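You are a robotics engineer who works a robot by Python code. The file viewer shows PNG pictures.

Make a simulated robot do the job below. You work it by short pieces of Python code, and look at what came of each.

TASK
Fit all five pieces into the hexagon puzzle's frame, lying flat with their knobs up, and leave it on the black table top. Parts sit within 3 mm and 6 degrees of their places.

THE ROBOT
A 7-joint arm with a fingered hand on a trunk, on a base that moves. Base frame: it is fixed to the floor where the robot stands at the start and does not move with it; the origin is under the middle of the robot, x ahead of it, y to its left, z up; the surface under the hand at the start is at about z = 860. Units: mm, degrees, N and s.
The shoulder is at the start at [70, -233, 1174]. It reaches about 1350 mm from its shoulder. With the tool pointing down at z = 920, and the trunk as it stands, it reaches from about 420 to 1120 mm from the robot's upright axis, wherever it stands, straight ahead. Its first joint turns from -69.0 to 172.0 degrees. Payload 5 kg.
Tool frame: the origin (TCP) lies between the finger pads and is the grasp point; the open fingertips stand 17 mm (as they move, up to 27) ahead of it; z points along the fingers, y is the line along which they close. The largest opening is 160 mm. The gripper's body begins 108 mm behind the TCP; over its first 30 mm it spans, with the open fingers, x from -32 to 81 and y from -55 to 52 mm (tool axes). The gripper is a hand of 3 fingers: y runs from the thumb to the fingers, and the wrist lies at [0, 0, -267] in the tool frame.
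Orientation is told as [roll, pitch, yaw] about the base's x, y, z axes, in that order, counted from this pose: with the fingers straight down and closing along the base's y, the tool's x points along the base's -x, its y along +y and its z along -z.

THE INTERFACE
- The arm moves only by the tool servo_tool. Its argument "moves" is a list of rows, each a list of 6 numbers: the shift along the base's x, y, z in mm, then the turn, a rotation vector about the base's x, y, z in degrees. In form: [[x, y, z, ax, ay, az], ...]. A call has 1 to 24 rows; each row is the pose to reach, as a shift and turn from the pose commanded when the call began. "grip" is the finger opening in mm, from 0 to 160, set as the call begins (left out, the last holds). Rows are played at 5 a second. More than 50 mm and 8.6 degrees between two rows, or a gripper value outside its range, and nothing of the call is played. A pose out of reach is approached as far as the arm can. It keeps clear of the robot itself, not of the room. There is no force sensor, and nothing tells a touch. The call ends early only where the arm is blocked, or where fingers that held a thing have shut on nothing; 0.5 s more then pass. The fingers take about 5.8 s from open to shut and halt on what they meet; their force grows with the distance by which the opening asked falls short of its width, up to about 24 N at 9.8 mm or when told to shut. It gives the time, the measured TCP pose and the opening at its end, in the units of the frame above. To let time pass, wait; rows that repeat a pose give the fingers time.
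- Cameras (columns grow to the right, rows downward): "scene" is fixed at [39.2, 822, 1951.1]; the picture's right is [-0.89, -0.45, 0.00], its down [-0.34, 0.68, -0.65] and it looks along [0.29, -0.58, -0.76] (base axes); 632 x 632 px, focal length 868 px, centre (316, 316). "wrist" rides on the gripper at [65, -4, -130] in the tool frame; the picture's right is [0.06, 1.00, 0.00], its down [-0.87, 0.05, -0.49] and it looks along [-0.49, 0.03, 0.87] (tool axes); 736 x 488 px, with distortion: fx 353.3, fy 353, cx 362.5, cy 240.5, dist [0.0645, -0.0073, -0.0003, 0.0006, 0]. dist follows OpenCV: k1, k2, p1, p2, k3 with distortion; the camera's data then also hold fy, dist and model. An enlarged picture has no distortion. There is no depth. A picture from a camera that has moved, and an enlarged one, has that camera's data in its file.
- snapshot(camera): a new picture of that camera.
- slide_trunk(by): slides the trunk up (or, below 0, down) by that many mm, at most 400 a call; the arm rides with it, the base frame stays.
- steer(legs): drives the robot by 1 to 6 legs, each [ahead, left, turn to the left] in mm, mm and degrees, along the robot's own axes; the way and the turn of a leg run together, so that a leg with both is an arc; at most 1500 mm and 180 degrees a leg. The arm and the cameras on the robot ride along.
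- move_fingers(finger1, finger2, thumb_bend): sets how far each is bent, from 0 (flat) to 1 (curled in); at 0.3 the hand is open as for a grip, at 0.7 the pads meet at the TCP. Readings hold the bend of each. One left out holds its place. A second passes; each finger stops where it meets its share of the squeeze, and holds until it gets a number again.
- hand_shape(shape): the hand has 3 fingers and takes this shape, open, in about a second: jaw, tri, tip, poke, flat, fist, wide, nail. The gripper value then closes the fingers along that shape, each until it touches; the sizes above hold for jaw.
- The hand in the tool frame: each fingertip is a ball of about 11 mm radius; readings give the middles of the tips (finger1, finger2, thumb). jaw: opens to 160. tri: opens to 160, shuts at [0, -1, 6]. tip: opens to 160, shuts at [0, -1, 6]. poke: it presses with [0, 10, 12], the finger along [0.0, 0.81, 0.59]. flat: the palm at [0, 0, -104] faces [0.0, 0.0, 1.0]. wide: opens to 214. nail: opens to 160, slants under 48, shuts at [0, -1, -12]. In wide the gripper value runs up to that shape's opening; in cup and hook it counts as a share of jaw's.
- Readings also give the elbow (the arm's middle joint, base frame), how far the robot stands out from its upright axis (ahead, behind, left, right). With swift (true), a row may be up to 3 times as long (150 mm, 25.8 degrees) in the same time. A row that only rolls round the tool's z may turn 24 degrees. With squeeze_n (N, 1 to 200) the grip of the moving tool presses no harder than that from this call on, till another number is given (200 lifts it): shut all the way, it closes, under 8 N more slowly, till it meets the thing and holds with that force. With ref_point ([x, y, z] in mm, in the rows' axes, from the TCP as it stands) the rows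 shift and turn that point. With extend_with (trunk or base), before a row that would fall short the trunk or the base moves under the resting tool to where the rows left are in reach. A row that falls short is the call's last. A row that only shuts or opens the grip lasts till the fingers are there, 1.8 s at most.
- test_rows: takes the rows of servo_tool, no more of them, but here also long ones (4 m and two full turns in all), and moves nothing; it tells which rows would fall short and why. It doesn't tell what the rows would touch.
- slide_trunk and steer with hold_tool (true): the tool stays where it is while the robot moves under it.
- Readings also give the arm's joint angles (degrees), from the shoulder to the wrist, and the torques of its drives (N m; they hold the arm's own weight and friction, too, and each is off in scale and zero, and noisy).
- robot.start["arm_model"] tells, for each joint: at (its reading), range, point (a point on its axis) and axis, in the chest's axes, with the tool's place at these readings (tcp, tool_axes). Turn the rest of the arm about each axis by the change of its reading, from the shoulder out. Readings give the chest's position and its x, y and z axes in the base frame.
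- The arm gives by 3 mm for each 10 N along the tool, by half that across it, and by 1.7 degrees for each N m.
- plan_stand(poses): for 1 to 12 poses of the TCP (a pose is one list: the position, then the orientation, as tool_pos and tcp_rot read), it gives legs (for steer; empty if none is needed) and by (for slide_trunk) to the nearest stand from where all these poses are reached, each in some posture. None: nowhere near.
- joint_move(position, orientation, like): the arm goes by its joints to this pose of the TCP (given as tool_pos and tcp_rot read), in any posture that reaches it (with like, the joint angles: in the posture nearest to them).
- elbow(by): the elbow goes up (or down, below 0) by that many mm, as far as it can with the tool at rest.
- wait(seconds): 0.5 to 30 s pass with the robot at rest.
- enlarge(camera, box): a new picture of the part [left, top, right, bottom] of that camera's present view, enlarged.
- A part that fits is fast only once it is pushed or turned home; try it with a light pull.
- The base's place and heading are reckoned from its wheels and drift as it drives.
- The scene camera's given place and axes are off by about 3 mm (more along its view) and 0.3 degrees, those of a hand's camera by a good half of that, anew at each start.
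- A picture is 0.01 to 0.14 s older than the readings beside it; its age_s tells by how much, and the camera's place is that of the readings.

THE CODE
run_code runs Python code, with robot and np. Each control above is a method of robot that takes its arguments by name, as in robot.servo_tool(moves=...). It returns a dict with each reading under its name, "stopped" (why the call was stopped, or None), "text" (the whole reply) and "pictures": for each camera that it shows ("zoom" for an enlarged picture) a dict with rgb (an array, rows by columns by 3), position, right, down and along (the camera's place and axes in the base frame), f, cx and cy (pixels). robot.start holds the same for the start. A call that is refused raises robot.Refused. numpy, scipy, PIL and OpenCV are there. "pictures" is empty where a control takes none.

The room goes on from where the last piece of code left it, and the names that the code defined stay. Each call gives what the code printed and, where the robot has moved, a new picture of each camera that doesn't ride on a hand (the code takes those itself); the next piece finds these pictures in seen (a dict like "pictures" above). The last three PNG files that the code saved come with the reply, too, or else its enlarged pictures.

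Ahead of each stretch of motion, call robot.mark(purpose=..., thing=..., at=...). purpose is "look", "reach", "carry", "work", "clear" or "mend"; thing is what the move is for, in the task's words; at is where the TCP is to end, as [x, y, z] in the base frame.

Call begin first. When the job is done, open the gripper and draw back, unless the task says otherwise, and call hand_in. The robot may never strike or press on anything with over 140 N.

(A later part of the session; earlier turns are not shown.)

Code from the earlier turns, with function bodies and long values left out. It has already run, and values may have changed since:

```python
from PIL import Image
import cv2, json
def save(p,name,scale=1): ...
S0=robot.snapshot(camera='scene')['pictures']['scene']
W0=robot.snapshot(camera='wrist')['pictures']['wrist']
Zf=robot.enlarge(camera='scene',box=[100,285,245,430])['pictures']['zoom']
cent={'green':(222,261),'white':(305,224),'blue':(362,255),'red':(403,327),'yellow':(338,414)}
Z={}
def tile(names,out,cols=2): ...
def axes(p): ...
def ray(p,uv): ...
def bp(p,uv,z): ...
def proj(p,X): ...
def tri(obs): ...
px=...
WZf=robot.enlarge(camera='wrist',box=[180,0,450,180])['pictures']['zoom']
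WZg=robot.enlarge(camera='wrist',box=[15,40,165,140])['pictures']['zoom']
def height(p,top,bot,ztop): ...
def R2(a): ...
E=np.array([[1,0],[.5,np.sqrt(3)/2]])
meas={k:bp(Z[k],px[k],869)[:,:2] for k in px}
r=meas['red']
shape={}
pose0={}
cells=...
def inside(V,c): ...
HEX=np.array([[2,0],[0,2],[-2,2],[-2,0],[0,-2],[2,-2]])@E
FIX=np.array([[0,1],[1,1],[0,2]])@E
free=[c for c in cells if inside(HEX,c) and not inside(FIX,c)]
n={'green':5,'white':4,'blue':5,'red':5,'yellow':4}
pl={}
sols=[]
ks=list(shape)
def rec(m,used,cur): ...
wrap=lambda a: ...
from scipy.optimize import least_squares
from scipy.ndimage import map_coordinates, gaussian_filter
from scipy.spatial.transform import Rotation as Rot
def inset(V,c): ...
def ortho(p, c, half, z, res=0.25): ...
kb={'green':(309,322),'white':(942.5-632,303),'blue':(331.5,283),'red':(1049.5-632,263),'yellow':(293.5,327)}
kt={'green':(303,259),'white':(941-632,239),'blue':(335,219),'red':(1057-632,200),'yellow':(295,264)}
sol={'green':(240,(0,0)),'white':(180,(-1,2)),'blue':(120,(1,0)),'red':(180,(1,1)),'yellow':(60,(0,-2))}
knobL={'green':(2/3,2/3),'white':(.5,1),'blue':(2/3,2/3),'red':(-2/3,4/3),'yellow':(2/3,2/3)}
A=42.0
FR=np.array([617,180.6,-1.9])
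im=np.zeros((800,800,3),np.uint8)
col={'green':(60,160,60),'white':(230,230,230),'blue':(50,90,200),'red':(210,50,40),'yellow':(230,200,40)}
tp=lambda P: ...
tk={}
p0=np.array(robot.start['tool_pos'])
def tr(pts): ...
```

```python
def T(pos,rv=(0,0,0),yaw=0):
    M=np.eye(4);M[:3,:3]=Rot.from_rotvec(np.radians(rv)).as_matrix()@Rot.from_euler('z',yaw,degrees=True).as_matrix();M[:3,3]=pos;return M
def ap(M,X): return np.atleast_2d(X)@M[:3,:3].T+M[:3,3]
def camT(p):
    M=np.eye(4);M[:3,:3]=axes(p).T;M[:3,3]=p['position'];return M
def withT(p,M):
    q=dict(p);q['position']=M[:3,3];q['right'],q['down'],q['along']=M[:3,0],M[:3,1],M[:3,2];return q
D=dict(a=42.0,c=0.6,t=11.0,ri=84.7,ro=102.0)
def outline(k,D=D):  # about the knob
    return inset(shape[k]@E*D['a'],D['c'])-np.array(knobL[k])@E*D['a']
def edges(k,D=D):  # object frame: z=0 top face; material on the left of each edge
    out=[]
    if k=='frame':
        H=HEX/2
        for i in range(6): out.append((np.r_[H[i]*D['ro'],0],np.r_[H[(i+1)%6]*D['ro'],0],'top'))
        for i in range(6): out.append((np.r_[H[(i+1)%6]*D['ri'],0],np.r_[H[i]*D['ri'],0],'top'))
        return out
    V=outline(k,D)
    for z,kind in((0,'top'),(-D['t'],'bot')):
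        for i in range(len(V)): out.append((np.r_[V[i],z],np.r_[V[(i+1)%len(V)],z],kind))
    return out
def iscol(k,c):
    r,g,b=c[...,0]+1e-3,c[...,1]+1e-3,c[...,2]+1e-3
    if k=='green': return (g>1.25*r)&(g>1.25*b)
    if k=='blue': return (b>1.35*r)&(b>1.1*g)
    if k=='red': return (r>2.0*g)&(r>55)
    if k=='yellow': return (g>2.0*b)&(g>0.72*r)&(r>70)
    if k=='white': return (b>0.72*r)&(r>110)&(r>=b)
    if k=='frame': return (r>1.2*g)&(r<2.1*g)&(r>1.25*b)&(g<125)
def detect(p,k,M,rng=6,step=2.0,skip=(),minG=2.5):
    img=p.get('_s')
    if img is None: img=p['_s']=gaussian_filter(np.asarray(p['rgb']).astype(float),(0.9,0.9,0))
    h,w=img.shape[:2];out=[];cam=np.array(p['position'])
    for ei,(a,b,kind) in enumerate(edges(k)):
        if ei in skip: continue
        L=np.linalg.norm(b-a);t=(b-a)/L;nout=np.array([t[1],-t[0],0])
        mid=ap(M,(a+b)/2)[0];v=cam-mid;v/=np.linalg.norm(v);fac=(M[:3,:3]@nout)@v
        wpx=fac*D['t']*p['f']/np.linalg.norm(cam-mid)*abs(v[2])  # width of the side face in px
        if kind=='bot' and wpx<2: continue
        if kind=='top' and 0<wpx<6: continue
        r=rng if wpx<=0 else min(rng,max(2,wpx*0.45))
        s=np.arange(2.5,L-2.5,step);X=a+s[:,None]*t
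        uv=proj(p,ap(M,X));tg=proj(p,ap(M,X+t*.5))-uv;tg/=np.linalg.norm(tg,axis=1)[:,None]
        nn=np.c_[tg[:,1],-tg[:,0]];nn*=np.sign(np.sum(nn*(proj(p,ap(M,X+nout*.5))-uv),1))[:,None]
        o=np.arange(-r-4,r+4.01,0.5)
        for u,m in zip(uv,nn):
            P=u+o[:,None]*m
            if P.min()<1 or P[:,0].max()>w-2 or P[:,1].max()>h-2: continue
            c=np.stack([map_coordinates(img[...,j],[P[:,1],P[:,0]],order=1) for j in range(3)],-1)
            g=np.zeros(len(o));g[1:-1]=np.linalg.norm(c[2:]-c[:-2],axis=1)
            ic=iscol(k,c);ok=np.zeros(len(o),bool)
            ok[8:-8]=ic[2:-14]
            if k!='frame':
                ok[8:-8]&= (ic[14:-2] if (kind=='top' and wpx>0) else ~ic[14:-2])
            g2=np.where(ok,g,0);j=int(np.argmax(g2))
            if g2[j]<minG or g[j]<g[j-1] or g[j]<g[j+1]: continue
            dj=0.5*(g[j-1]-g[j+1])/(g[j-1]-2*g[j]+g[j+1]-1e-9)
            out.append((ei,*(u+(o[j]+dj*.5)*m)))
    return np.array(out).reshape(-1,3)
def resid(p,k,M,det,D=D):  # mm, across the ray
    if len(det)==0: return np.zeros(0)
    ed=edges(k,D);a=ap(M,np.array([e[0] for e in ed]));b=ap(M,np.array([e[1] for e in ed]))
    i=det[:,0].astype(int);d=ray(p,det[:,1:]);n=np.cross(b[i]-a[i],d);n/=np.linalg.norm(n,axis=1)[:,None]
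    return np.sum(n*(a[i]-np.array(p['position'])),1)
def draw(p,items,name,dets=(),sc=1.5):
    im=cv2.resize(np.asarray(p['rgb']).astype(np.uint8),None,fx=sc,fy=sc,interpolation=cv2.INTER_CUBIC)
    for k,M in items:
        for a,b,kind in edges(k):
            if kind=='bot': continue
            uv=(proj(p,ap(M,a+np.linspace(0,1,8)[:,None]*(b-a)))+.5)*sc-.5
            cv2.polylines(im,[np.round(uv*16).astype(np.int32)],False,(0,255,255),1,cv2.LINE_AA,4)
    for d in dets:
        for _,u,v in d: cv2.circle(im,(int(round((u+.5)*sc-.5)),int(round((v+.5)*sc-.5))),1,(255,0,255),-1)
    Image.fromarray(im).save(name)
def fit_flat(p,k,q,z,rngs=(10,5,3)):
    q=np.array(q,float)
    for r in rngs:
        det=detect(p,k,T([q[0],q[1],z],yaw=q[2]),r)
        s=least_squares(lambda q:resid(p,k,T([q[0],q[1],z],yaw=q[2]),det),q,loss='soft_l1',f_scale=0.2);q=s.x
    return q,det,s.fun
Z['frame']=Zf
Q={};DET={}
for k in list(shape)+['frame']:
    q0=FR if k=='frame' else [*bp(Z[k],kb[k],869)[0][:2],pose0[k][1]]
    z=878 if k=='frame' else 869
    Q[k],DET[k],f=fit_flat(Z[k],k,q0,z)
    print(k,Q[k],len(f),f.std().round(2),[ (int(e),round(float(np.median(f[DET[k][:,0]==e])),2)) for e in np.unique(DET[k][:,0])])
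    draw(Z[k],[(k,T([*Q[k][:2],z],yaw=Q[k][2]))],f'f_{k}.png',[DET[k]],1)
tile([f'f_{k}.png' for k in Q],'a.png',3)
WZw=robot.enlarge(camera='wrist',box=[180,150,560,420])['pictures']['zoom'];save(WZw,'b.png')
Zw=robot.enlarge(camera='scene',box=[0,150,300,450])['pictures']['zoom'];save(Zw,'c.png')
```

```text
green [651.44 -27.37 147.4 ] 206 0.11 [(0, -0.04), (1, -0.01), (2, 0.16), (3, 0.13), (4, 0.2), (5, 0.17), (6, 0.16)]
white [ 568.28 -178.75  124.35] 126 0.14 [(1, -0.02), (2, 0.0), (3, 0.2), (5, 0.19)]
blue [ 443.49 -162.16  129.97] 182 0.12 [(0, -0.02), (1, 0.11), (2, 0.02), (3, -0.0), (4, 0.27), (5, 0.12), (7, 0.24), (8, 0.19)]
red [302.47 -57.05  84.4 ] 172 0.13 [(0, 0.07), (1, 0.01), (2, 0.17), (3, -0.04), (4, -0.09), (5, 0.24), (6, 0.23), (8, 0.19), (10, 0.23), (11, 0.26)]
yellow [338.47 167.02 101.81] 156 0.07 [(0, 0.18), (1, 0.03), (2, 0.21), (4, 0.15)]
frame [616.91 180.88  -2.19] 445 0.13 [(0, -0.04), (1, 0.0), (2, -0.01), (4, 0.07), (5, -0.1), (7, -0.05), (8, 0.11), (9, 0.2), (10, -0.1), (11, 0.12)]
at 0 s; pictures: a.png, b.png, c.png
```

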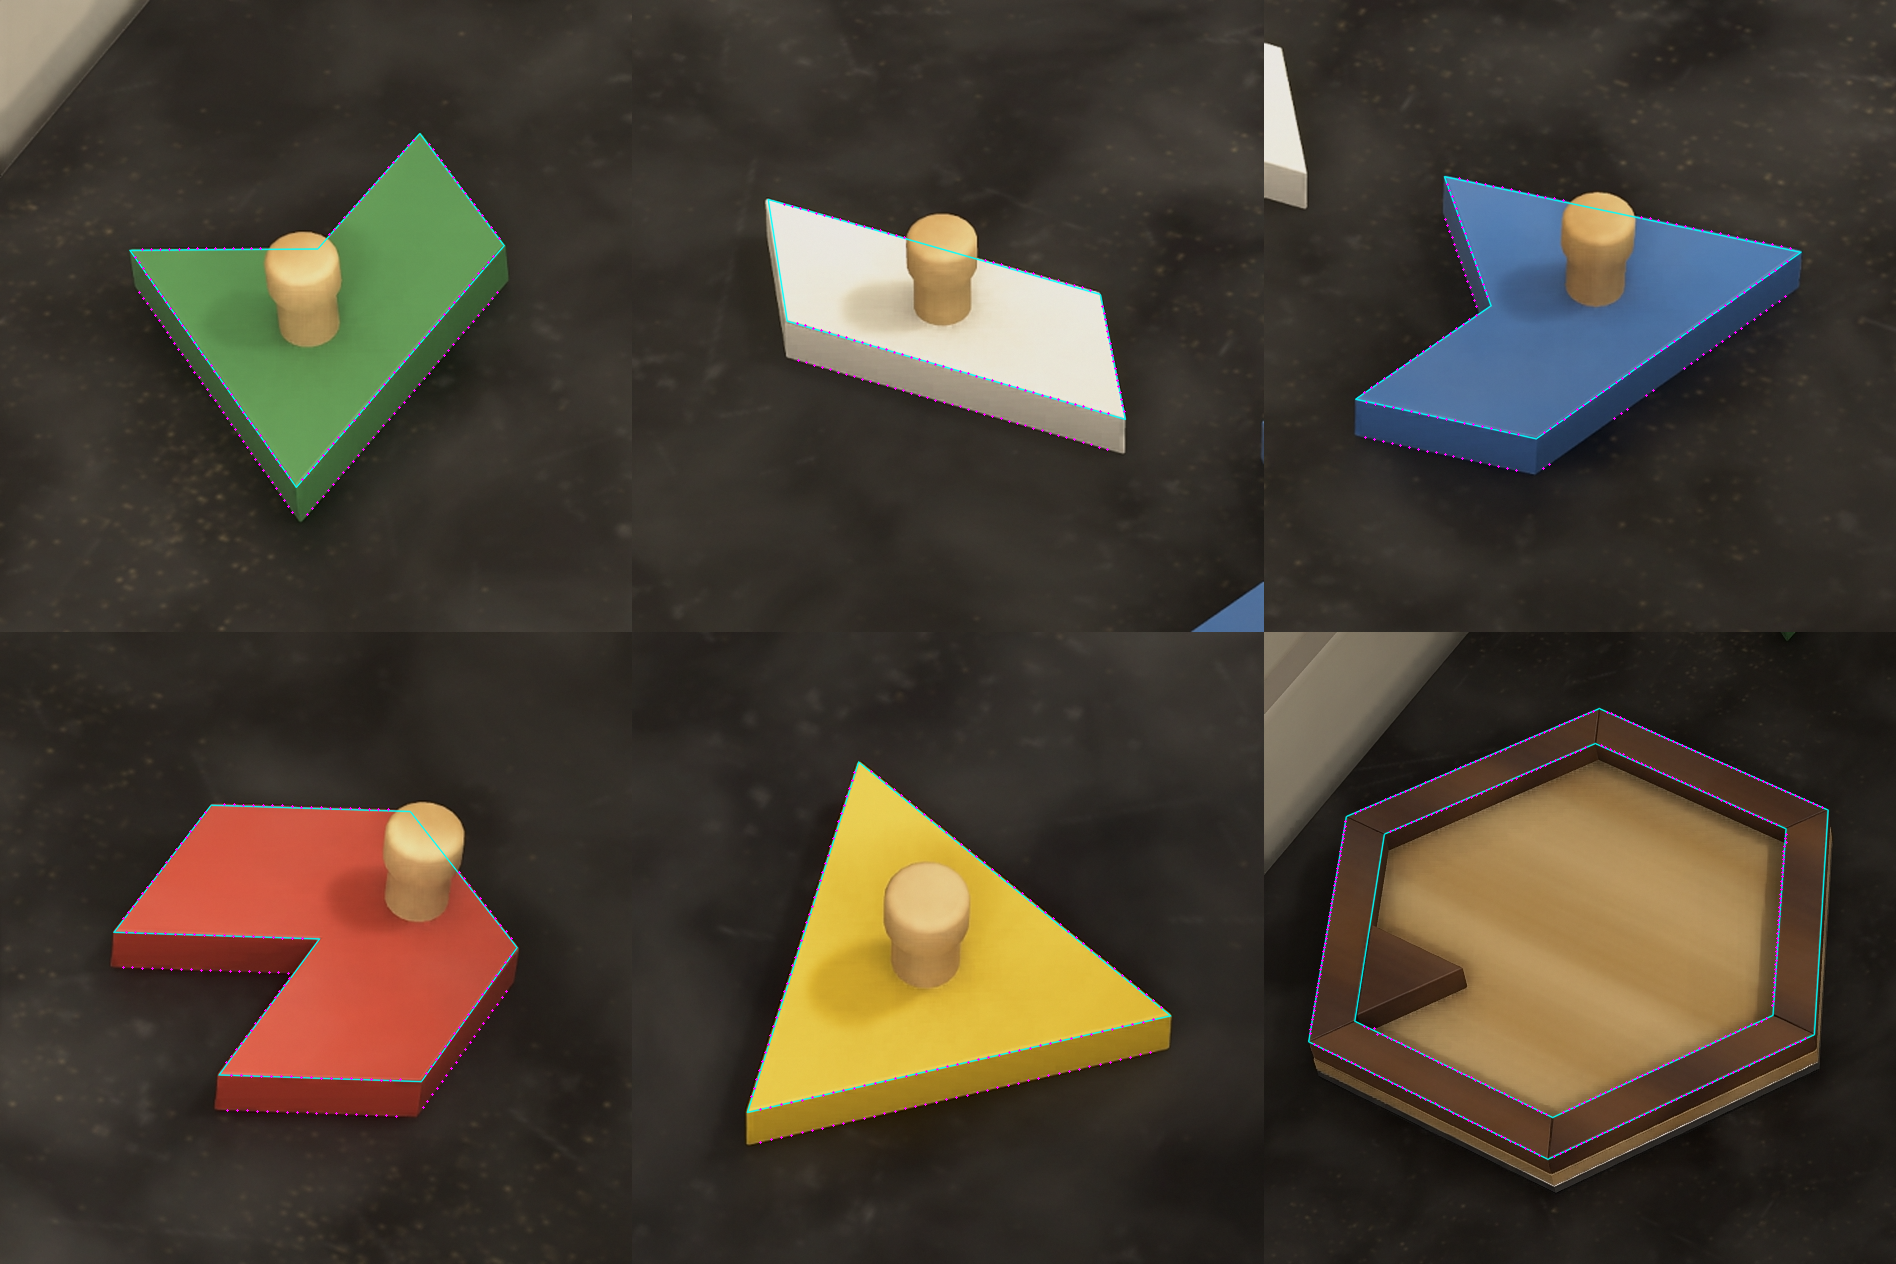

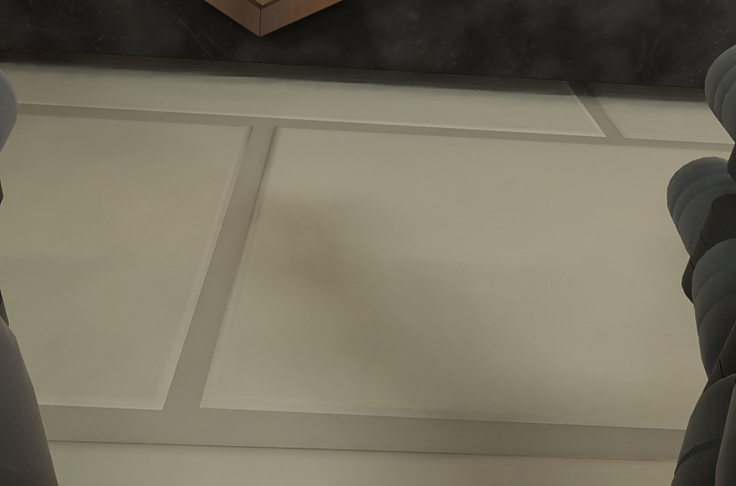

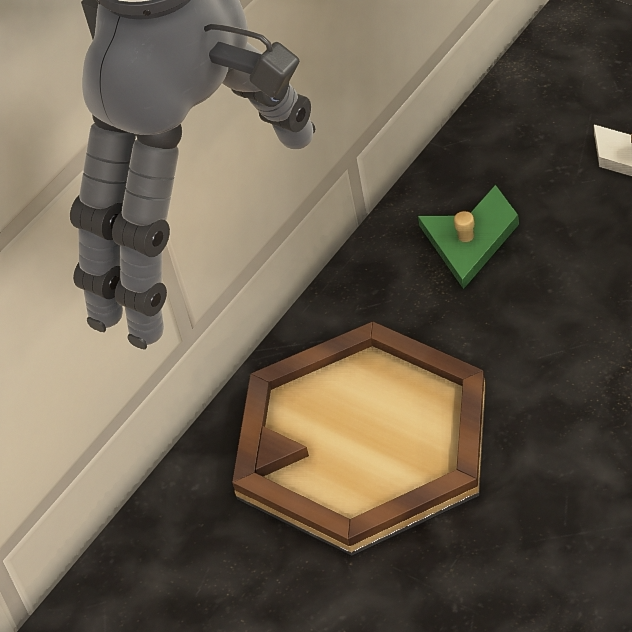

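```python
print(tri([(Zw,(181,337)),(WZw,(274,128))]),tri([(Zw,(193,325)),(WZw,(252,127))]),tri([(Zw,(3,562)),(WZw,(606,137))]))
ks=list(shape)
def f(v):
    Dd=dict(a=v[0],c=v[1],t=v[2],ri=v[3],ro=v[4]);r=[]
    for i,k in enumerate(ks+['frame']):
        q=v[5+3*i:8+3*i];r.append(resid(Z[k],k,T([q[0],q[1],878 if k=='frame' else 869],yaw=q[2]),DET[k],Dd))
    return np.concatenate(r)
s=least_squares(f,np.r_[42,.6,11,84.7,102,np.concatenate([Q[k] for k in ks+['frame']])],loss='soft_l1',f_scale=.1)
print(s.x[:5],s.fun.std())
Zh=robot.enlarge(camera='scene',box=[10,150,180,320])['pictures']['zoom'];save(Zh,'a.png',1.5)
Zt=robot.enlarge(camera='scene',box=[105,335,165,395])['pictures']['zoom'];save(Zt,'b.png',1.5)
WZt=robot.enlarge(camera='wrist',box=[290,80,420,170])['pictures']['zoom'];save(WZt,'c.png',1.5)
```

```text
(array([766.82, 189.23, 907.92]), [np.float64(0.006832960592641933), np.float64(0.006832960592584654)]) (array([766.28, 175.68, 908.23]), [np.float64(0.5171708208478184), np.float64(0.517170820847625)]) (array([766.75, 401.23, 890.94]), [np.float64(1.5733143182566607), np.float64(1.5733143182567062)])
[ 41.99   0.48  11.38  84.63 101.97] 0.0901310846670736
at 0 s; pictures: a.png, b.png, c.png
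```

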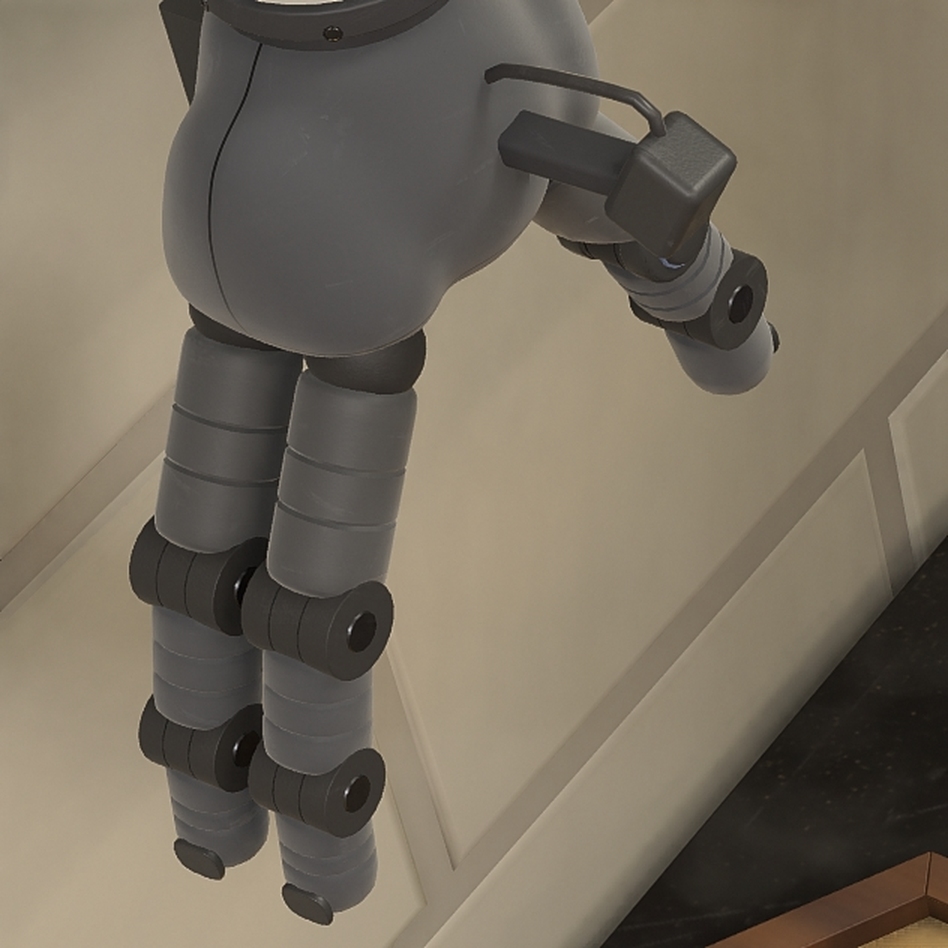

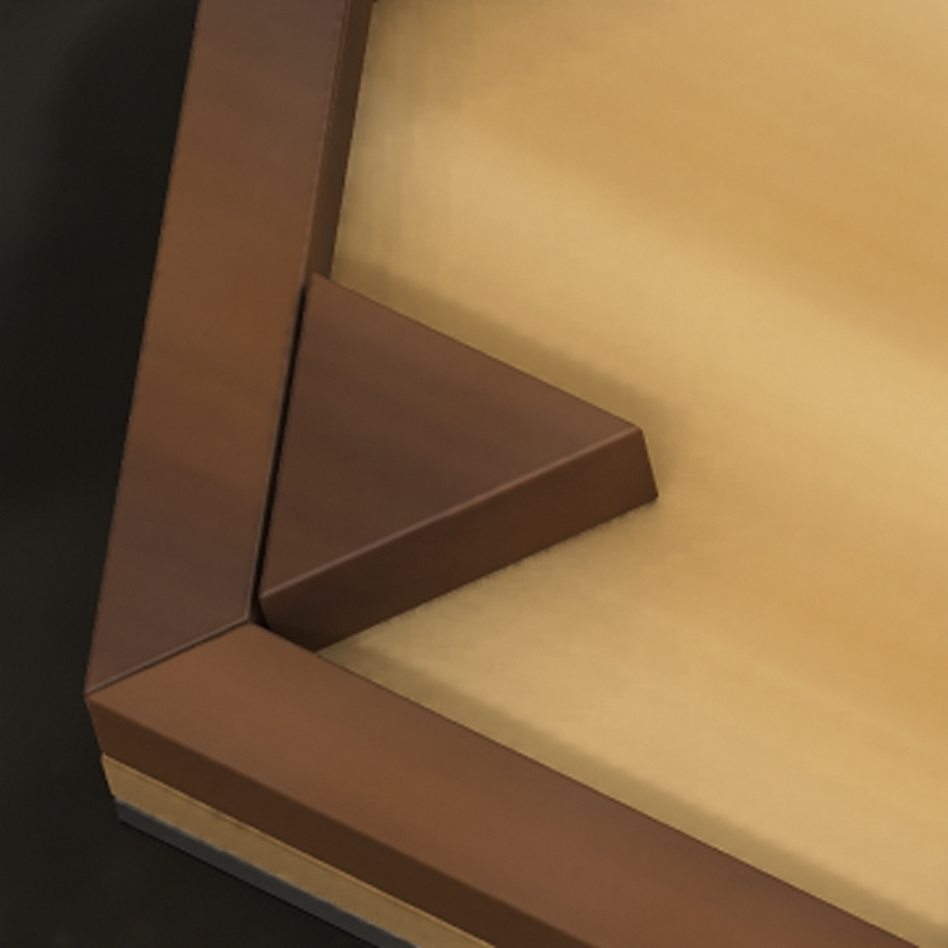

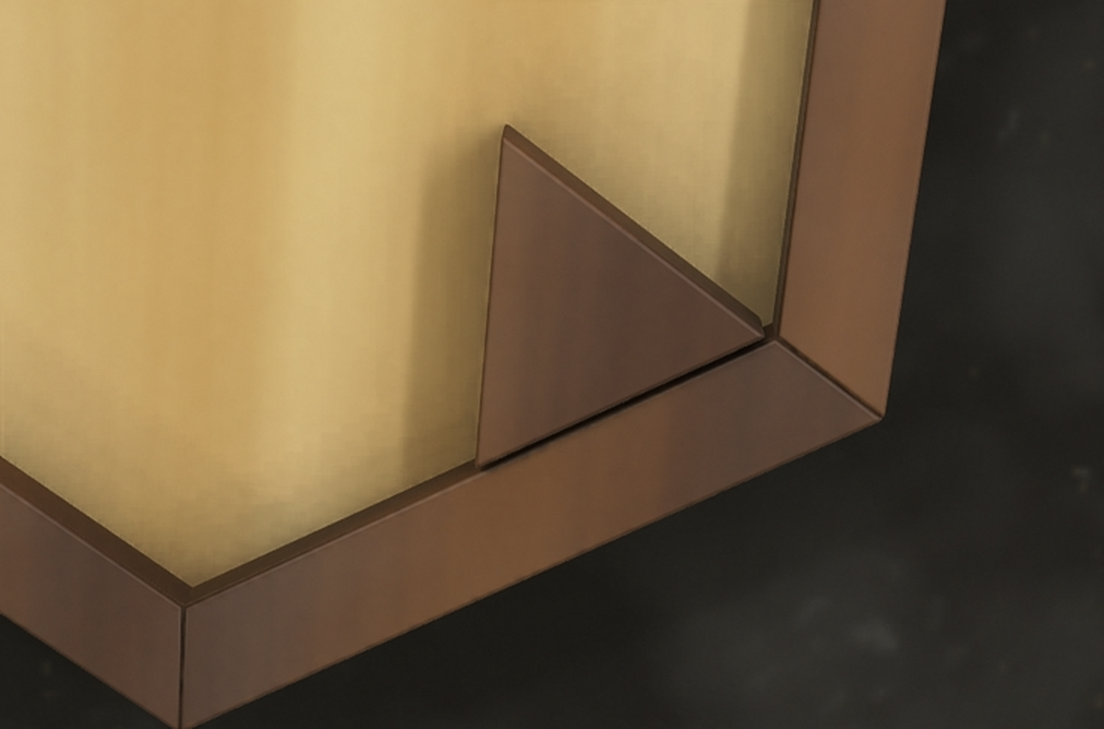

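```python
D.update(a=42.0,c=0.5,t=11.4,ri=84.62,ro=101.95)
AM=robot.start['arm_model']
def fk(qj):
    M=np.eye(4);pts=[]
    for a0,pt,ax,qq in zip(AM['at'],AM['point'],AM['axis'],qj):
        pts.append(ap(M,np.array(pt))[0])
        Rm=Rot.from_rotvec(np.array(ax)/np.linalg.norm(ax)*np.radians(qq-a0)).as_matrix()
        J=np.eye(4);J[:3,:3]=Rm;J[:3,3]=np.array(pt)-Rm@np.array(pt);M=M@J
    Tt=np.eye(4);Tt[:3,:3]=np.array(AM['tool_axes']).T;Tt[:3,3]=AM['tcp']
    return M@Tt,np.array(pts)
R0=np.diag([-1.,1,-1])
rngj=np.array(AM['range'])
def best_margin(p,yaw,chest):
    Rt=Rot.from_euler('z',yaw,degrees=True).as_matrix()@R0
    def f(q):
        M,_=fk(q);m=np.minimum(q-rngj[:,0],rngj[:,1]-q)
        return np.r_[M[:3,3]+chest-p,5*np.degrees(Rot.from_matrix(M[:3,:3]@Rt.T).as_rotvec()),0.05*np.maximum(0,20-m)]
    s=least_squares(f,np.array(AM['at']),max_nfev=60);q=s.x
    return q.round(0),(fk(q)[1][3]+chest).round(0),np.minimum(q-rngj[:,0],rngj[:,1]-q).min().round(0)
for back in(150,220):
    print(back)
    for n_,p,y in[('red',[302,-57,890],-60),('red',[302,-57,950],-60),('red',[302,-57,950],-45),('redP',[680,166,900],40),('green',[651,-27,890],-50),('white',[568,-179,890],-54),('yellow',[338,167,890],20),('yP',[574,158,900],-30)]:
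        print(n_,y,*best_margin(np.array(p,float),y,np.array([5-back,0,1174.])))
```

```text
150
red -60 [ 122.   24. -114.  142.  -61.   11.  174.] [ 372. -433. 1444.] -2.0
red -60 [ 126.   27. -108.  142.  -64.   19.  174.] [ 344. -456. 1469.] -2.0
red -45 [ 126.   27. -108.  142.  -64.   19.  159.] [ 344. -456. 1470.] 2.0
redP 40 [ 114.   -2. -121.   77.  -64.   31.   40.] [ 438. -177. 1388.] 20.0
green -50 [ 116.   17. -122.   95.  -64.   23.  126.] [ 419. -363. 1400.] 20.0
white -54 [ 122.   33. -127.  112.  -63.   18.  128.] [ 346. -511. 1415.] 20.0
yellow 20 [ 117.    2. -106.  122.  -63.   15.   99.] [ 425. -218. 1422.] 21.0
yP -30 [ 116.    3. -116.   94.  -64.   24.  121.] [ 433. -226. 1407.] 20.0
220
red -60 [ 119.   27. -114.  134.  -65.   12.  165.] [ 309. -453. 1415.] 7.0
red -60 [ 125.   28. -112.  134.  -65.   19.  165.] [ 277. -461. 1461.] 7.0
red -45 [ 126.   27. -113.  134.  -64.   19.  150.] [ 274. -459. 1467.] 10.0
redP 40 [ 112.   -7. -126.   63.  -65.   37.   31.] [ 371. -133. 1364.] 16.0
green -50 [ 115.   13. -125.   83.  -64.   27.  119.] [ 363. -325. 1388.] 20.0
white -54 [ 119.   29. -127.  101.  -64.   21.  122.] [ 299. -482. 1404.] 20.0
yellow 20 [ 117.    3. -109.  114.  -63.   17.   91.] [ 357. -230. 1419.] 21.0
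yP -30 [ 115.    0. -119.   84.  -64.   28.  113.] [ 366. -202. 1396.] 20.0
at 0 s; pictures: none, as the robot has not moved
```

```python
robot.mark(purpose='reach',thing='red piece',at=[454,230,1133])
r=robot.steer(legs=[[-200,0,0]])
print(r['text'])
last=r
W1=robot.snapshot(camera='wrist')['pictures']['wrist'];save(W1,'a.png',1.5)
```

```text
time: 2.2
tool_pos: [455.5, 230.8, 1133.3]
tcp_rot: [0.2, 0.0, 0.1]
finger_gap: 160.0
shape: jaw
bend: [0.3, 0.3, 0.3]
fingertips: [[15.4, 89.9, 6.8], [-15.3, 90.9, 6.9], [0.1, -91.8, 5.2]]
joint angles: [125.3, -0.7, -96.8, 88.6, -83.7, 35.4, 89.2]
joint torques: [43.03, 10.3, 13.16, -10.05, -0.04, 0.16, -0.33]
elbow: [334.7, -189.4, 1496.0]
trunk travel left (down, up): [-564.0, 376.0]
robot x, y, heading: [-201.4, -1.6, 0.2]
stands out: [708.0, 280.0, 333.0, 304.0]
chest position: [-193.9, -0.9, 1172.2]
chest axes: [[1.0, 0.0016, -0.0045], [-0.0016, 1.0, 0.0009], [0.0045, -0.0009, 1.0]]
at 2 s; pictures: scene, a.png
```

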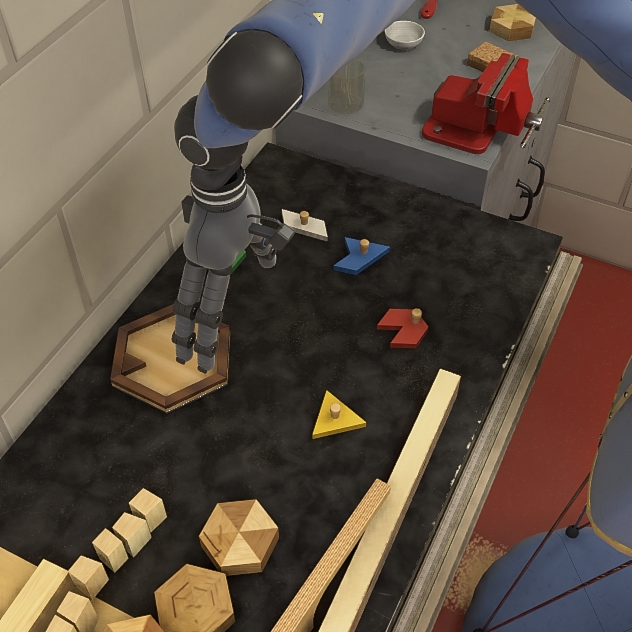

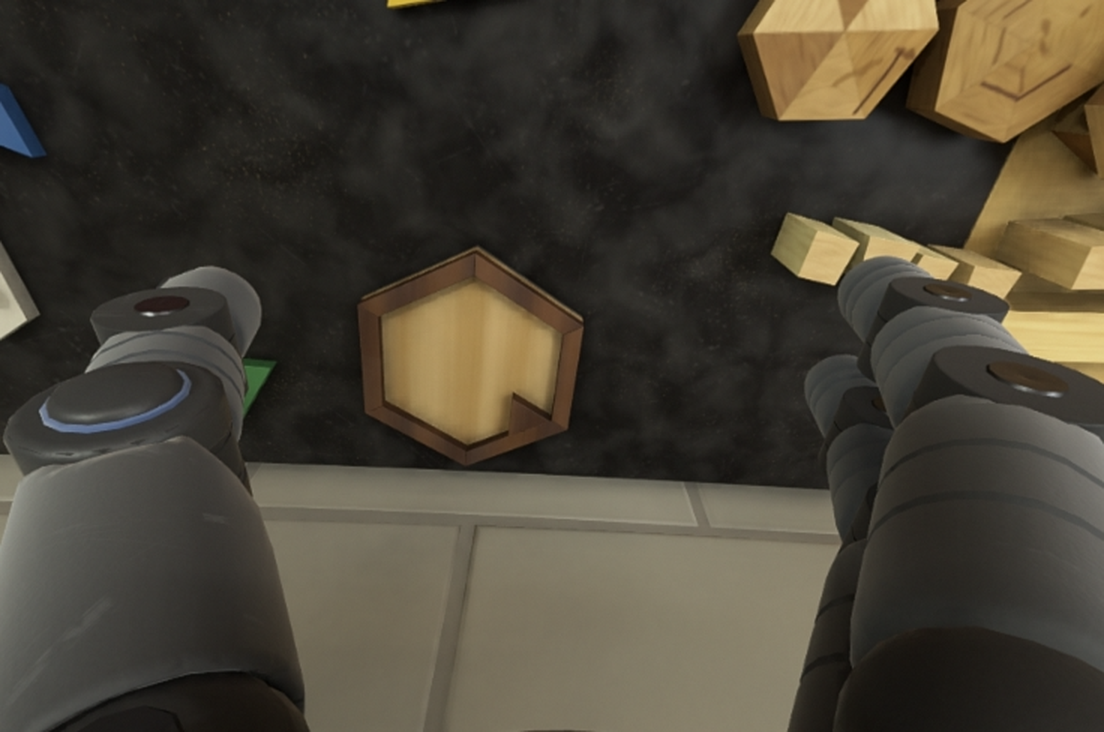

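```python
def zoom_on(cam,P,X,m=8):
    uv=proj(P,X);h,w=P['rgb'].shape[:2]
    l,t=np.maximum(uv.min(0)-m,0);r_,b=np.minimum(uv.max(0)+m,[w,h])
    return robot.enlarge(camera=cam,box=[int(l),int(t),int(r_),int(b)])['pictures']['zoom']
def verts(k,M): return ap(M,np.array([e[0] for e in edges(k)]))
def toolT(r):
    M=np.eye(4);M[:3,:3]=Rot.from_euler('xyz',r['tcp_rot'],degrees=True).as_matrix()@R0;M[:3,3]=r['tool_pos'];return M
MF=T([*Q['frame'][:2],878],yaw=Q['frame'][2])
W1f=zoom_on('wrist',W1,verts('frame',MF))
q,det,f_=fit_flat(W1f,'frame',Q['frame'],878,(14,6,3));print('frame by wrist',q,f_.std(),len(f_))
print('cam in tool',np.linalg.inv(toolT(last))@camT(W1))
CMD=dict(p=np.array(last['tool_pos'],float),R=Rot.from_euler('xyz',last['tcp_rot'],degrees=True))
def rows_to(way,Rend,vmax=42,wmax=7.5,nmin=2,turn=(0,1)):
    # smooth path through control points (B-spline), eased at both ends
    from scipy.interpolate import BSpline
    P=np.vstack([CMD['p']]+[np.array(w,float) for w in way]);kk=min(2,len(P)-1)
    kn=np.r_[[0]*kk,np.linspace(0,1,len(P)-kk+1),[1]*kk]
    C=BSpline(kn,P,kk)(np.linspace(0,1,600));s=np.r_[0,np.cumsum(np.linalg.norm(np.diff(C,axis=0),axis=1))]+np.linspace(0,1e-6,600)
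    rv=np.degrees((Rend*CMD['R'].inv()).as_rotvec())
    for n in range(nmin,25):
        u=np.arange(n+1)/n;e=u*u*(3-2*u)
        X=np.stack([np.interp(e*s[-1],s,C[:,j]) for j in range(3)],1)-CMD['p']
        w=np.clip((e-turn[0])/(turn[1]-turn[0]),0,1)[:,None]*rv
        if np.linalg.norm(np.diff(X,axis=0),axis=1).max()<=vmax and np.linalg.norm(np.diff(w,axis=0),axis=1).max()<=wmax: break
    return np.c_[X,w][1:].round(3).tolist()
YAW=lambda y:Rot.from_euler('z',y,degrees=True)
def play(rows,**kw):
    global last
    t=robot.test_rows(moves=rows)['text']
    if 'every row is in reach' not in t: raise Exception(t)
    last=robot.servo_tool(moves=rows,**kw)
    CMD['p']=CMD['p']+rows[-1][:3];CMD['R']=Rot.from_rotvec(np.radians(rows[-1][3:]))*CMD['R']
    print(len(rows),'rows; cmd',CMD['p'],CMD['R'].as_euler('xyz',degrees=True),'| is',last['tool_pos'],last['tcp_rot'],'gap',last['finger_gap'],last['fingertips'],'stopped',last['stopped'],'\n joints',last['joint angles'],'torq',last['joint torques'],'out',last['stands out'][0]+last['robot x, y, heading'][0],'t',last['time'])
    return last
def go(way,Rend,vmax=42,wmax=7.5,nmin=2,turn=(0,1),**kw): return play(rows_to(way,Rend,vmax,wmax,nmin,turn),**kw)
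yw=-45
g=Q['red'][:2]-R2(yw)@[0,3]
robot.mark(purpose='reach',thing='red piece',at=[float(g[0]),float(g[1]),890])
go([[g[0]+10,g[1]+20,1010],[*g,930]],YAW(yw),grip=40)
W=robot.snapshot(camera='wrist')['pictures']['wrist'];save(W,'a.png',1.5)
```

```text
frame by wrist [621.24 180.98  -2.46] 0.44370078897757614 401
cam in tool [[   0.06   -0.87   -0.49   63.01]
 [   1.      0.05    0.03   -2.74]
 [   0.     -0.49    0.87 -128.81]
 [   0.      0.      0.      1.  ]]
14 rows; cmd [300.35 -59.17 930.  ] [ -0.  -0. -45.] | is [298.9, -59.0, 929.7] [0.0, 0.2, -44.8] gap 40.4 [[15.1, 30.7, 7.3], [-15.6, 30.5, 7.4], [0.4, -32.2, 4.9]] stopped None 
 joints [122.5, 27.4, -109.3, 137.4, -66.6, 16.8, 153.5] torq [36.8, -4.08, 10.87, -5.23, -0.01, 0.22, -0.3] out 408.8 t 5.9
at 6 s; pictures: scene, a.png
```

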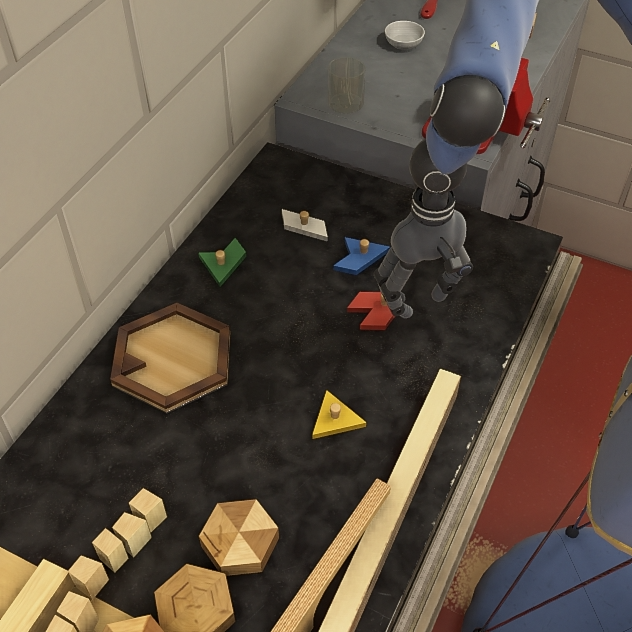

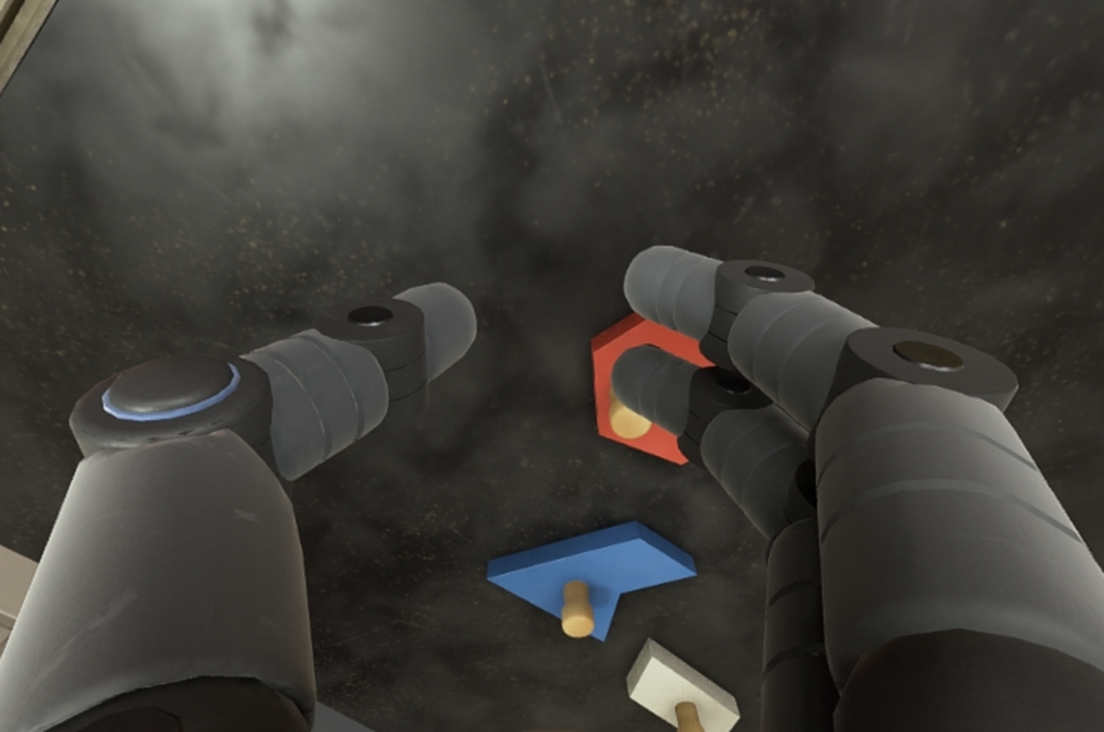

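```python
S=seen['scene']
Zr=robot.enlarge(camera='scene',box=[334,270,414,350])['pictures']['zoom']
d=bp(S,(360,325),869)[0]-bp(S0,(390,343),869)[0];print(d)
q,det,f_=fit_flat(Zr,'red',Q['red']+[d[0],d[1],0],869,(20,14,8,4,3));print('red scene',q,f_.std(),len(f_))
draw(Zr,[('red',T([*q[:2],869],yaw=q[2]))],'a.png',[det])
qred=q
for k,(u,v) in cent.items():
    if k=='red': continue
    z=robot.enlarge(camera='scene',box=[u-40,v-40,u+40,v+40])['pictures']['zoom']
    qq,det,f_=fit_flat(z,k,Q[k],869);print(k,qq,qq-Q[k],f_.std().round(2),len(f_))
z=robot.enlarge(camera='scene',box=[100,285,245,430])['pictures']['zoom']
qq,det,f_=fit_flat(z,'frame',Q['frame'],878);print('frame',qq-Q['frame'])
W2=W;r2=last
WZ={}
for k,q0 in(('red',qred),('blue',Q['blue']),('white',Q['white'])):
    WZ[k]=zoom_on('wrist',W,verts(k,T([*q0[:2],869],yaw=q0[2])),15)
    qq,det,f_=fit_flat(WZ[k],k,q0,869,(30,20,10,5,3));print(k,'wrist',qq,qq-q0,f_.std().round(2),len(f_))
    draw(WZ[k],[(k,T([*qq[:2],869],yaw=qq[2]))],f'w_{k}.png',[det],1)
tile(['w_red.png','w_blue.png','w_white.png'],'b.png')
print('cam in tool',np.linalg.inv(toolT(last))@camT(W))
df=np.abs(S['rgb'].astype(int)-S0['rgb'].astype(int)).clip(0,80)*3
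Image.fromarray(df.astype(np.uint8)).save('c.png')
```

```text
[ 58.21 -12.16   0.  ]
red scene [362.28 -69.37  85.24] 0.06898651910289681 130
green [651.56 -27.54 147.37] [ 0.12 -0.16 -0.03] 0.05 206
white [ 568.69 -178.86  124.62] [ 0.41 -0.11  0.28] 0.07 144
blue [ 443.52 -162.39  130.05] [ 0.03 -0.24  0.08] 0.07 192
yellow [338.55 166.88 101.81] [ 0.08 -0.14 -0.01] 0.04 156
frame [0.   0.01 0.01]
red wrist [361.53 -71.92  81.97] [-0.76 -2.56 -3.27] 0.21 7
blue wrist [ 447.65 -164.2   129.24] [ 4.15 -2.05 -0.73] 0.13 127
white wrist [ 575.68 -182.53  124.09] [ 7.4  -3.78 -0.26] 0.17 107
cam in tool [[   0.06   -0.87   -0.49   65.24]
 [   1.      0.05    0.03   -2.46]
 [  -0.     -0.49    0.87 -130.27]
 [   0.      0.      0.      1.  ]]
at 6 s; pictures: w_white.png, b.png, c.png
```

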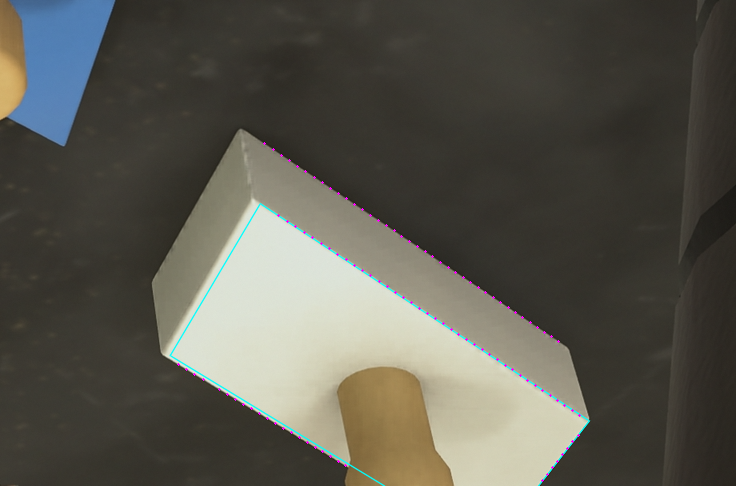

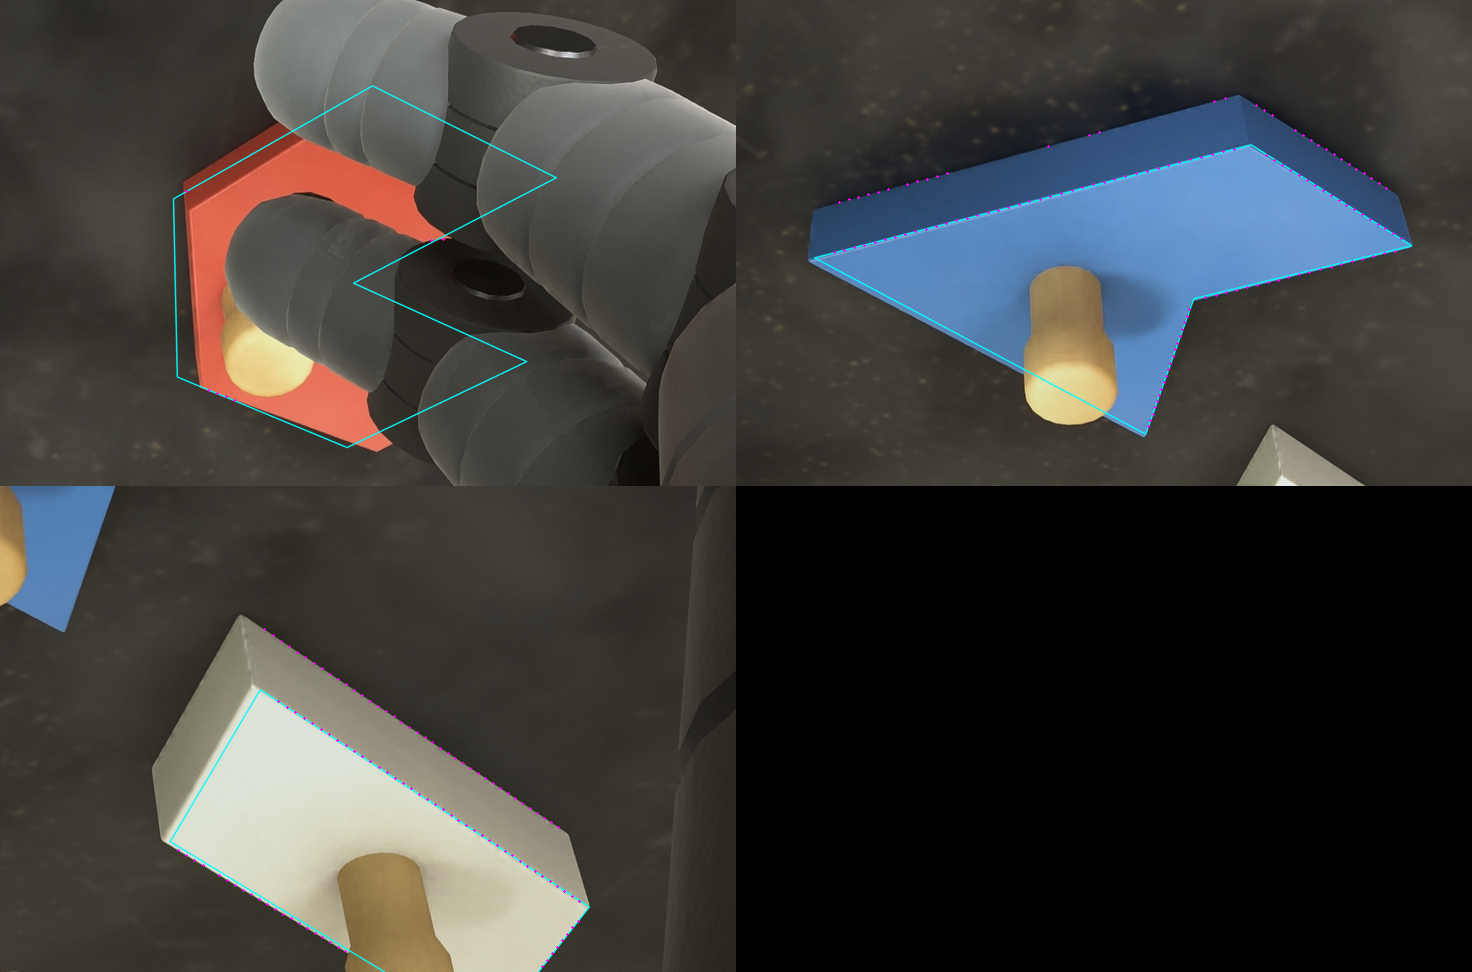

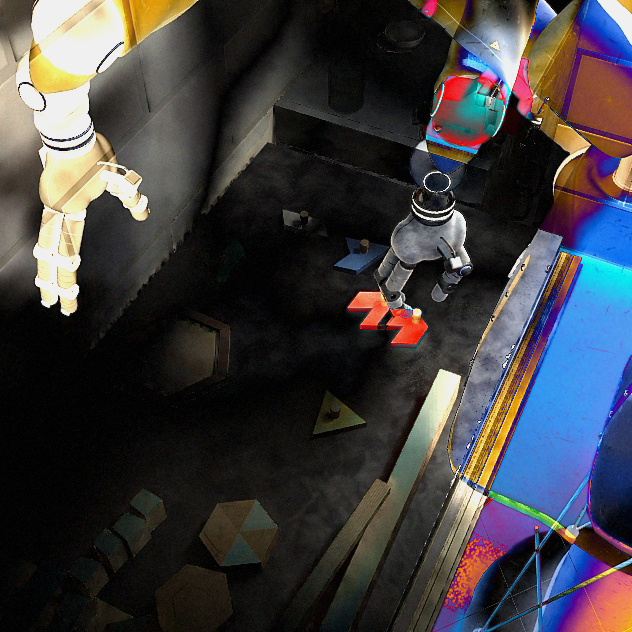

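```python
s_=robot.snapshot(camera='wrist');print(s_['text']);print(s_['pictures']['wrist']['position'],W2['position'])
def cmdT():
    M=np.eye(4);M[:3,:3]=CMD['R'].as_matrix()@R0;M[:3,3]=CMD['p'];return M
np.set_printoptions(precision=4)
print(np.linalg.inv(cmdT())@camT(W2));print(np.linalg.inv(toolT(r2))@camT(W2));print(np.linalg.inv(toolT(robot.start))@camT(W0));print(np.linalg.inv(toolT(r))@camT(W1))
np.set_printoptions(precision=2)
Wt=withT(W2,np.linalg.inv(toolT(r2))@camT(W2))
def onx(uv,x):
    d=ray(Wt,np.array(uv)/1.5)[0];o=Wt['position'];return o+d*(x-o[0])/d[0]
print('finger joints',onx((765,272),30),onx((927,354),31),'thumb',onx((370,315),15),onx((170,385),18))
print(proj(Wt,r2['fingertips'])*1.5)
```

```text
taken
[ 251.2  -15.1 1060.2] [ 251.2  -15.1 1060.2]
[[   0.0636   -0.8712   -0.4868   65.919 ]
 [   0.998     0.0553    0.0315   -3.5931]
 [  -0.0006   -0.4878    0.873  -130.2005]
 [   0.        0.        0.        1.    ]]
[[   0.0601   -0.8697   -0.4899   65.2351]
 [   0.9982    0.0522    0.0298   -2.4609]
 [  -0.0004   -0.4908    0.8713 -130.2731]
 [   0.        0.        0.        1.    ]]
[[   0.0625   -0.8697   -0.4896   64.4   ]
 [   0.998     0.0557    0.0284   -2.4472]
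 [   0.0026   -0.4904    0.8715 -129.7093]
 [   0.        0.        0.        1.    ]]
[[   0.062    -0.8708   -0.4877   63.0057]
 [   0.9981    0.0547    0.0292   -2.7404]
 [   0.0013   -0.4886    0.8725 -128.8104]
 [   0.        0.        0.        1.    ]]
finger joints [ 30.    44.96 -25.84] [ 31.    54.65 -61.59] thumb [ 15.   -37.08 -24.76] [ 18.   -56.56 -59.88]
[[653.73 279.56]
 [636.36 375.45]
 [423.45 319.58]]
at 6 s; pictures: none, as the robot has not moved
```

```python
def dT(v): return T(v[:3],v[3:6])
def fit_cam(pics,Mc0,objs,rngs=(20,10,5,3),sp=3.,sr=.6,skips={}):
    # pics: list of (picture,key); the camera's pose from known objects
    v=np.zeros(6)
    for rg in rngs:
        dets=[detect(withT(p,Mc0@dT(v)),k,objs[k],rg,skip=skips.get(k,())) for p,k in pics]
        def f(v): return np.concatenate([resid(withT(p,Mc0@dT(v)),k,objs[k],d)/.3 for (p,k),d in zip(pics,dets)]+[v[:3]/sp,v[3:]/sr])
        s=least_squares(f,v,loss='soft_l1',f_scale=1);v=s.x
    return Mc0@dT(v),dets,v,s.fun[:-6]*.3
def prep(p):
    p['_s']=gaussian_filter(np.asarray(p['rgb']).astype(float),(0.9,0.9,0));return p
Z['red']=Zr;Q['red']=qred
for k in Q: Q[k],DET[k],_=fit_flat(Z[k],k,Q[k],878 if k=='frame' else 869,(5,3))
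OBJ={k:T([*Q[k][:2],878 if k=='frame' else 869],yaw=Q[k][2]) for k in Q}
views=[]
for P,pics,init in((W0,[(WZf,'frame'),(WZg,'green')],[0,0,0]),(W1,[(W1f,'frame')],[-2,0,0]),(W2,[(WZ[k],k) for k in WZ],[-1,0,-2])):
    for p,k in pics: prep(p)
    Mc,dets,v,f_=fit_cam(pics,T(init)@camT(P),OBJ)
    print(Mc[:3,3]-P['position'],v[3:],f_.std().round(3),[len(d) for d in dets])
    views.append(dict(M=camT(P),pics=pics,dets=dets,fit=Mc))
for (p,k),d in zip(pics,dets): draw(withT(p,Mc),[(k,OBJ[k])],f'w_{k}.png',[d],1)
tile(['w_red.png','w_blue.png','w_white.png'],'b.png')
keys=list(Q)
def bundle(views):
    MS=camT(S0);nv=len(views)
    def unpack(x):
        ob={k:T([x[20+3*i],x[21+3*i],x[15]+(x[16] if k=='frame' else 0)],yaw=x[22+3*i]) for i,k in enumerate(keys)}
        Dd=dict(D);Dd.update(a=x[17],ri=x[18],ro=x[19]);return ob,Dd
    def f(x):
        ob,Dd=unpack(x);rr=[]
        for k in keys: rr.append(resid(withT(Z[k],MS@dT(x[:6])),k,ob[k],DET[k],Dd)/.3)
        for i,vw in enumerate(views):
            e=x[38+6*i:44+6*i];M=vw['M']@dT(x[6:12])@dT(e)
            if i==0: M=T([x[12],x[13],0],yaw=x[14])@M
            for (p,k),d in zip(vw['pics'],vw['dets']): rr.append(resid(withT(p,M),k,ob[k],d,Dd)/.3)
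            rr+=[e[:3]/.6,e[3:]/.12]
        rr+=[x[:3]/[2,2,4],x[3:6]/.2,x[6:9]/[1.2,1.2,2],x[9:12]/.15,x[12:15]/[2,2,.2],[(x[16]-9)/2]]
        return np.concatenate(rr)
    x0=np.r_[np.zeros(15),869,9,42,84.6,102,np.concatenate([Q[k] for k in keys]),np.zeros(6*nv)]
    s=least_squares(f,x0,loss='soft_l1',f_scale=1.5,x_scale='jac');x=s.x
    sd=np.sqrt(np.diag(np.linalg.inv(s.jac.T@s.jac)))
    print('scene',x[:6],'wrist',x[6:12],'drift',x[12:15],'\nz,h,a,ri,ro',x[15:20],sd[15:20])
    for i,k in enumerate(keys): print(k,x[20+3*i:23+3*i],sd[20+3*i:23+3*i])
    print(x[38:].reshape(-1,6))
    return x,unpack(x)
xb,(OB,Db)=bundle(views)
```

```text
[ 1.79 -0.1  -3.11] [ 0.23 -0.04 -0.08] 0.118 [279, 173]
[-4.4  -0.97 -3.57] [-0.22  0.09 -0.25] 0.115 [450]
[-1.81 -0.71 -2.81] [ 0.04  0.1  -0.38] 0.066 [25, 157, 143]
scene [-1.68 -1.94 -1.13 -0.03 -0.04  0.21] wrist [ 1.09 -1.01  0.08 -0.06  0.01 -0.09] drift [ 2.71  0.33 -0.06] 
z,h,a,ri,ro [870.77  10.48  42.02  84.6  101.87] [1.98 0.32 0.1  0.19 0.22]
green [654.1  -27.21 147.18] [1.62 1.56 0.12]
white [ 570.67 -177.96  124.38] [1.67 1.61 0.13]
blue [ 445.41 -160.96  129.79] [1.51 1.47 0.13]
red [364.42 -67.81  85.03] [1.32 1.29 0.17]
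yellow [341.37 168.27 101.6 ] [1.1  1.08 0.14]
frame [619.29 182.05  -2.42] [1.43 1.41 0.12]
[[ 0.02  0.24 -0.03 -0.01 -0.01 -0.  ]
 [ 0.08 -0.57 -0.38 -0.15 -0.02  0.03]
 [ 0.14  0.03  0.44  0.1   0.04 -0.1 ]]
at 6 s; pictures: w_blue.png, w_white.png, b.png
```

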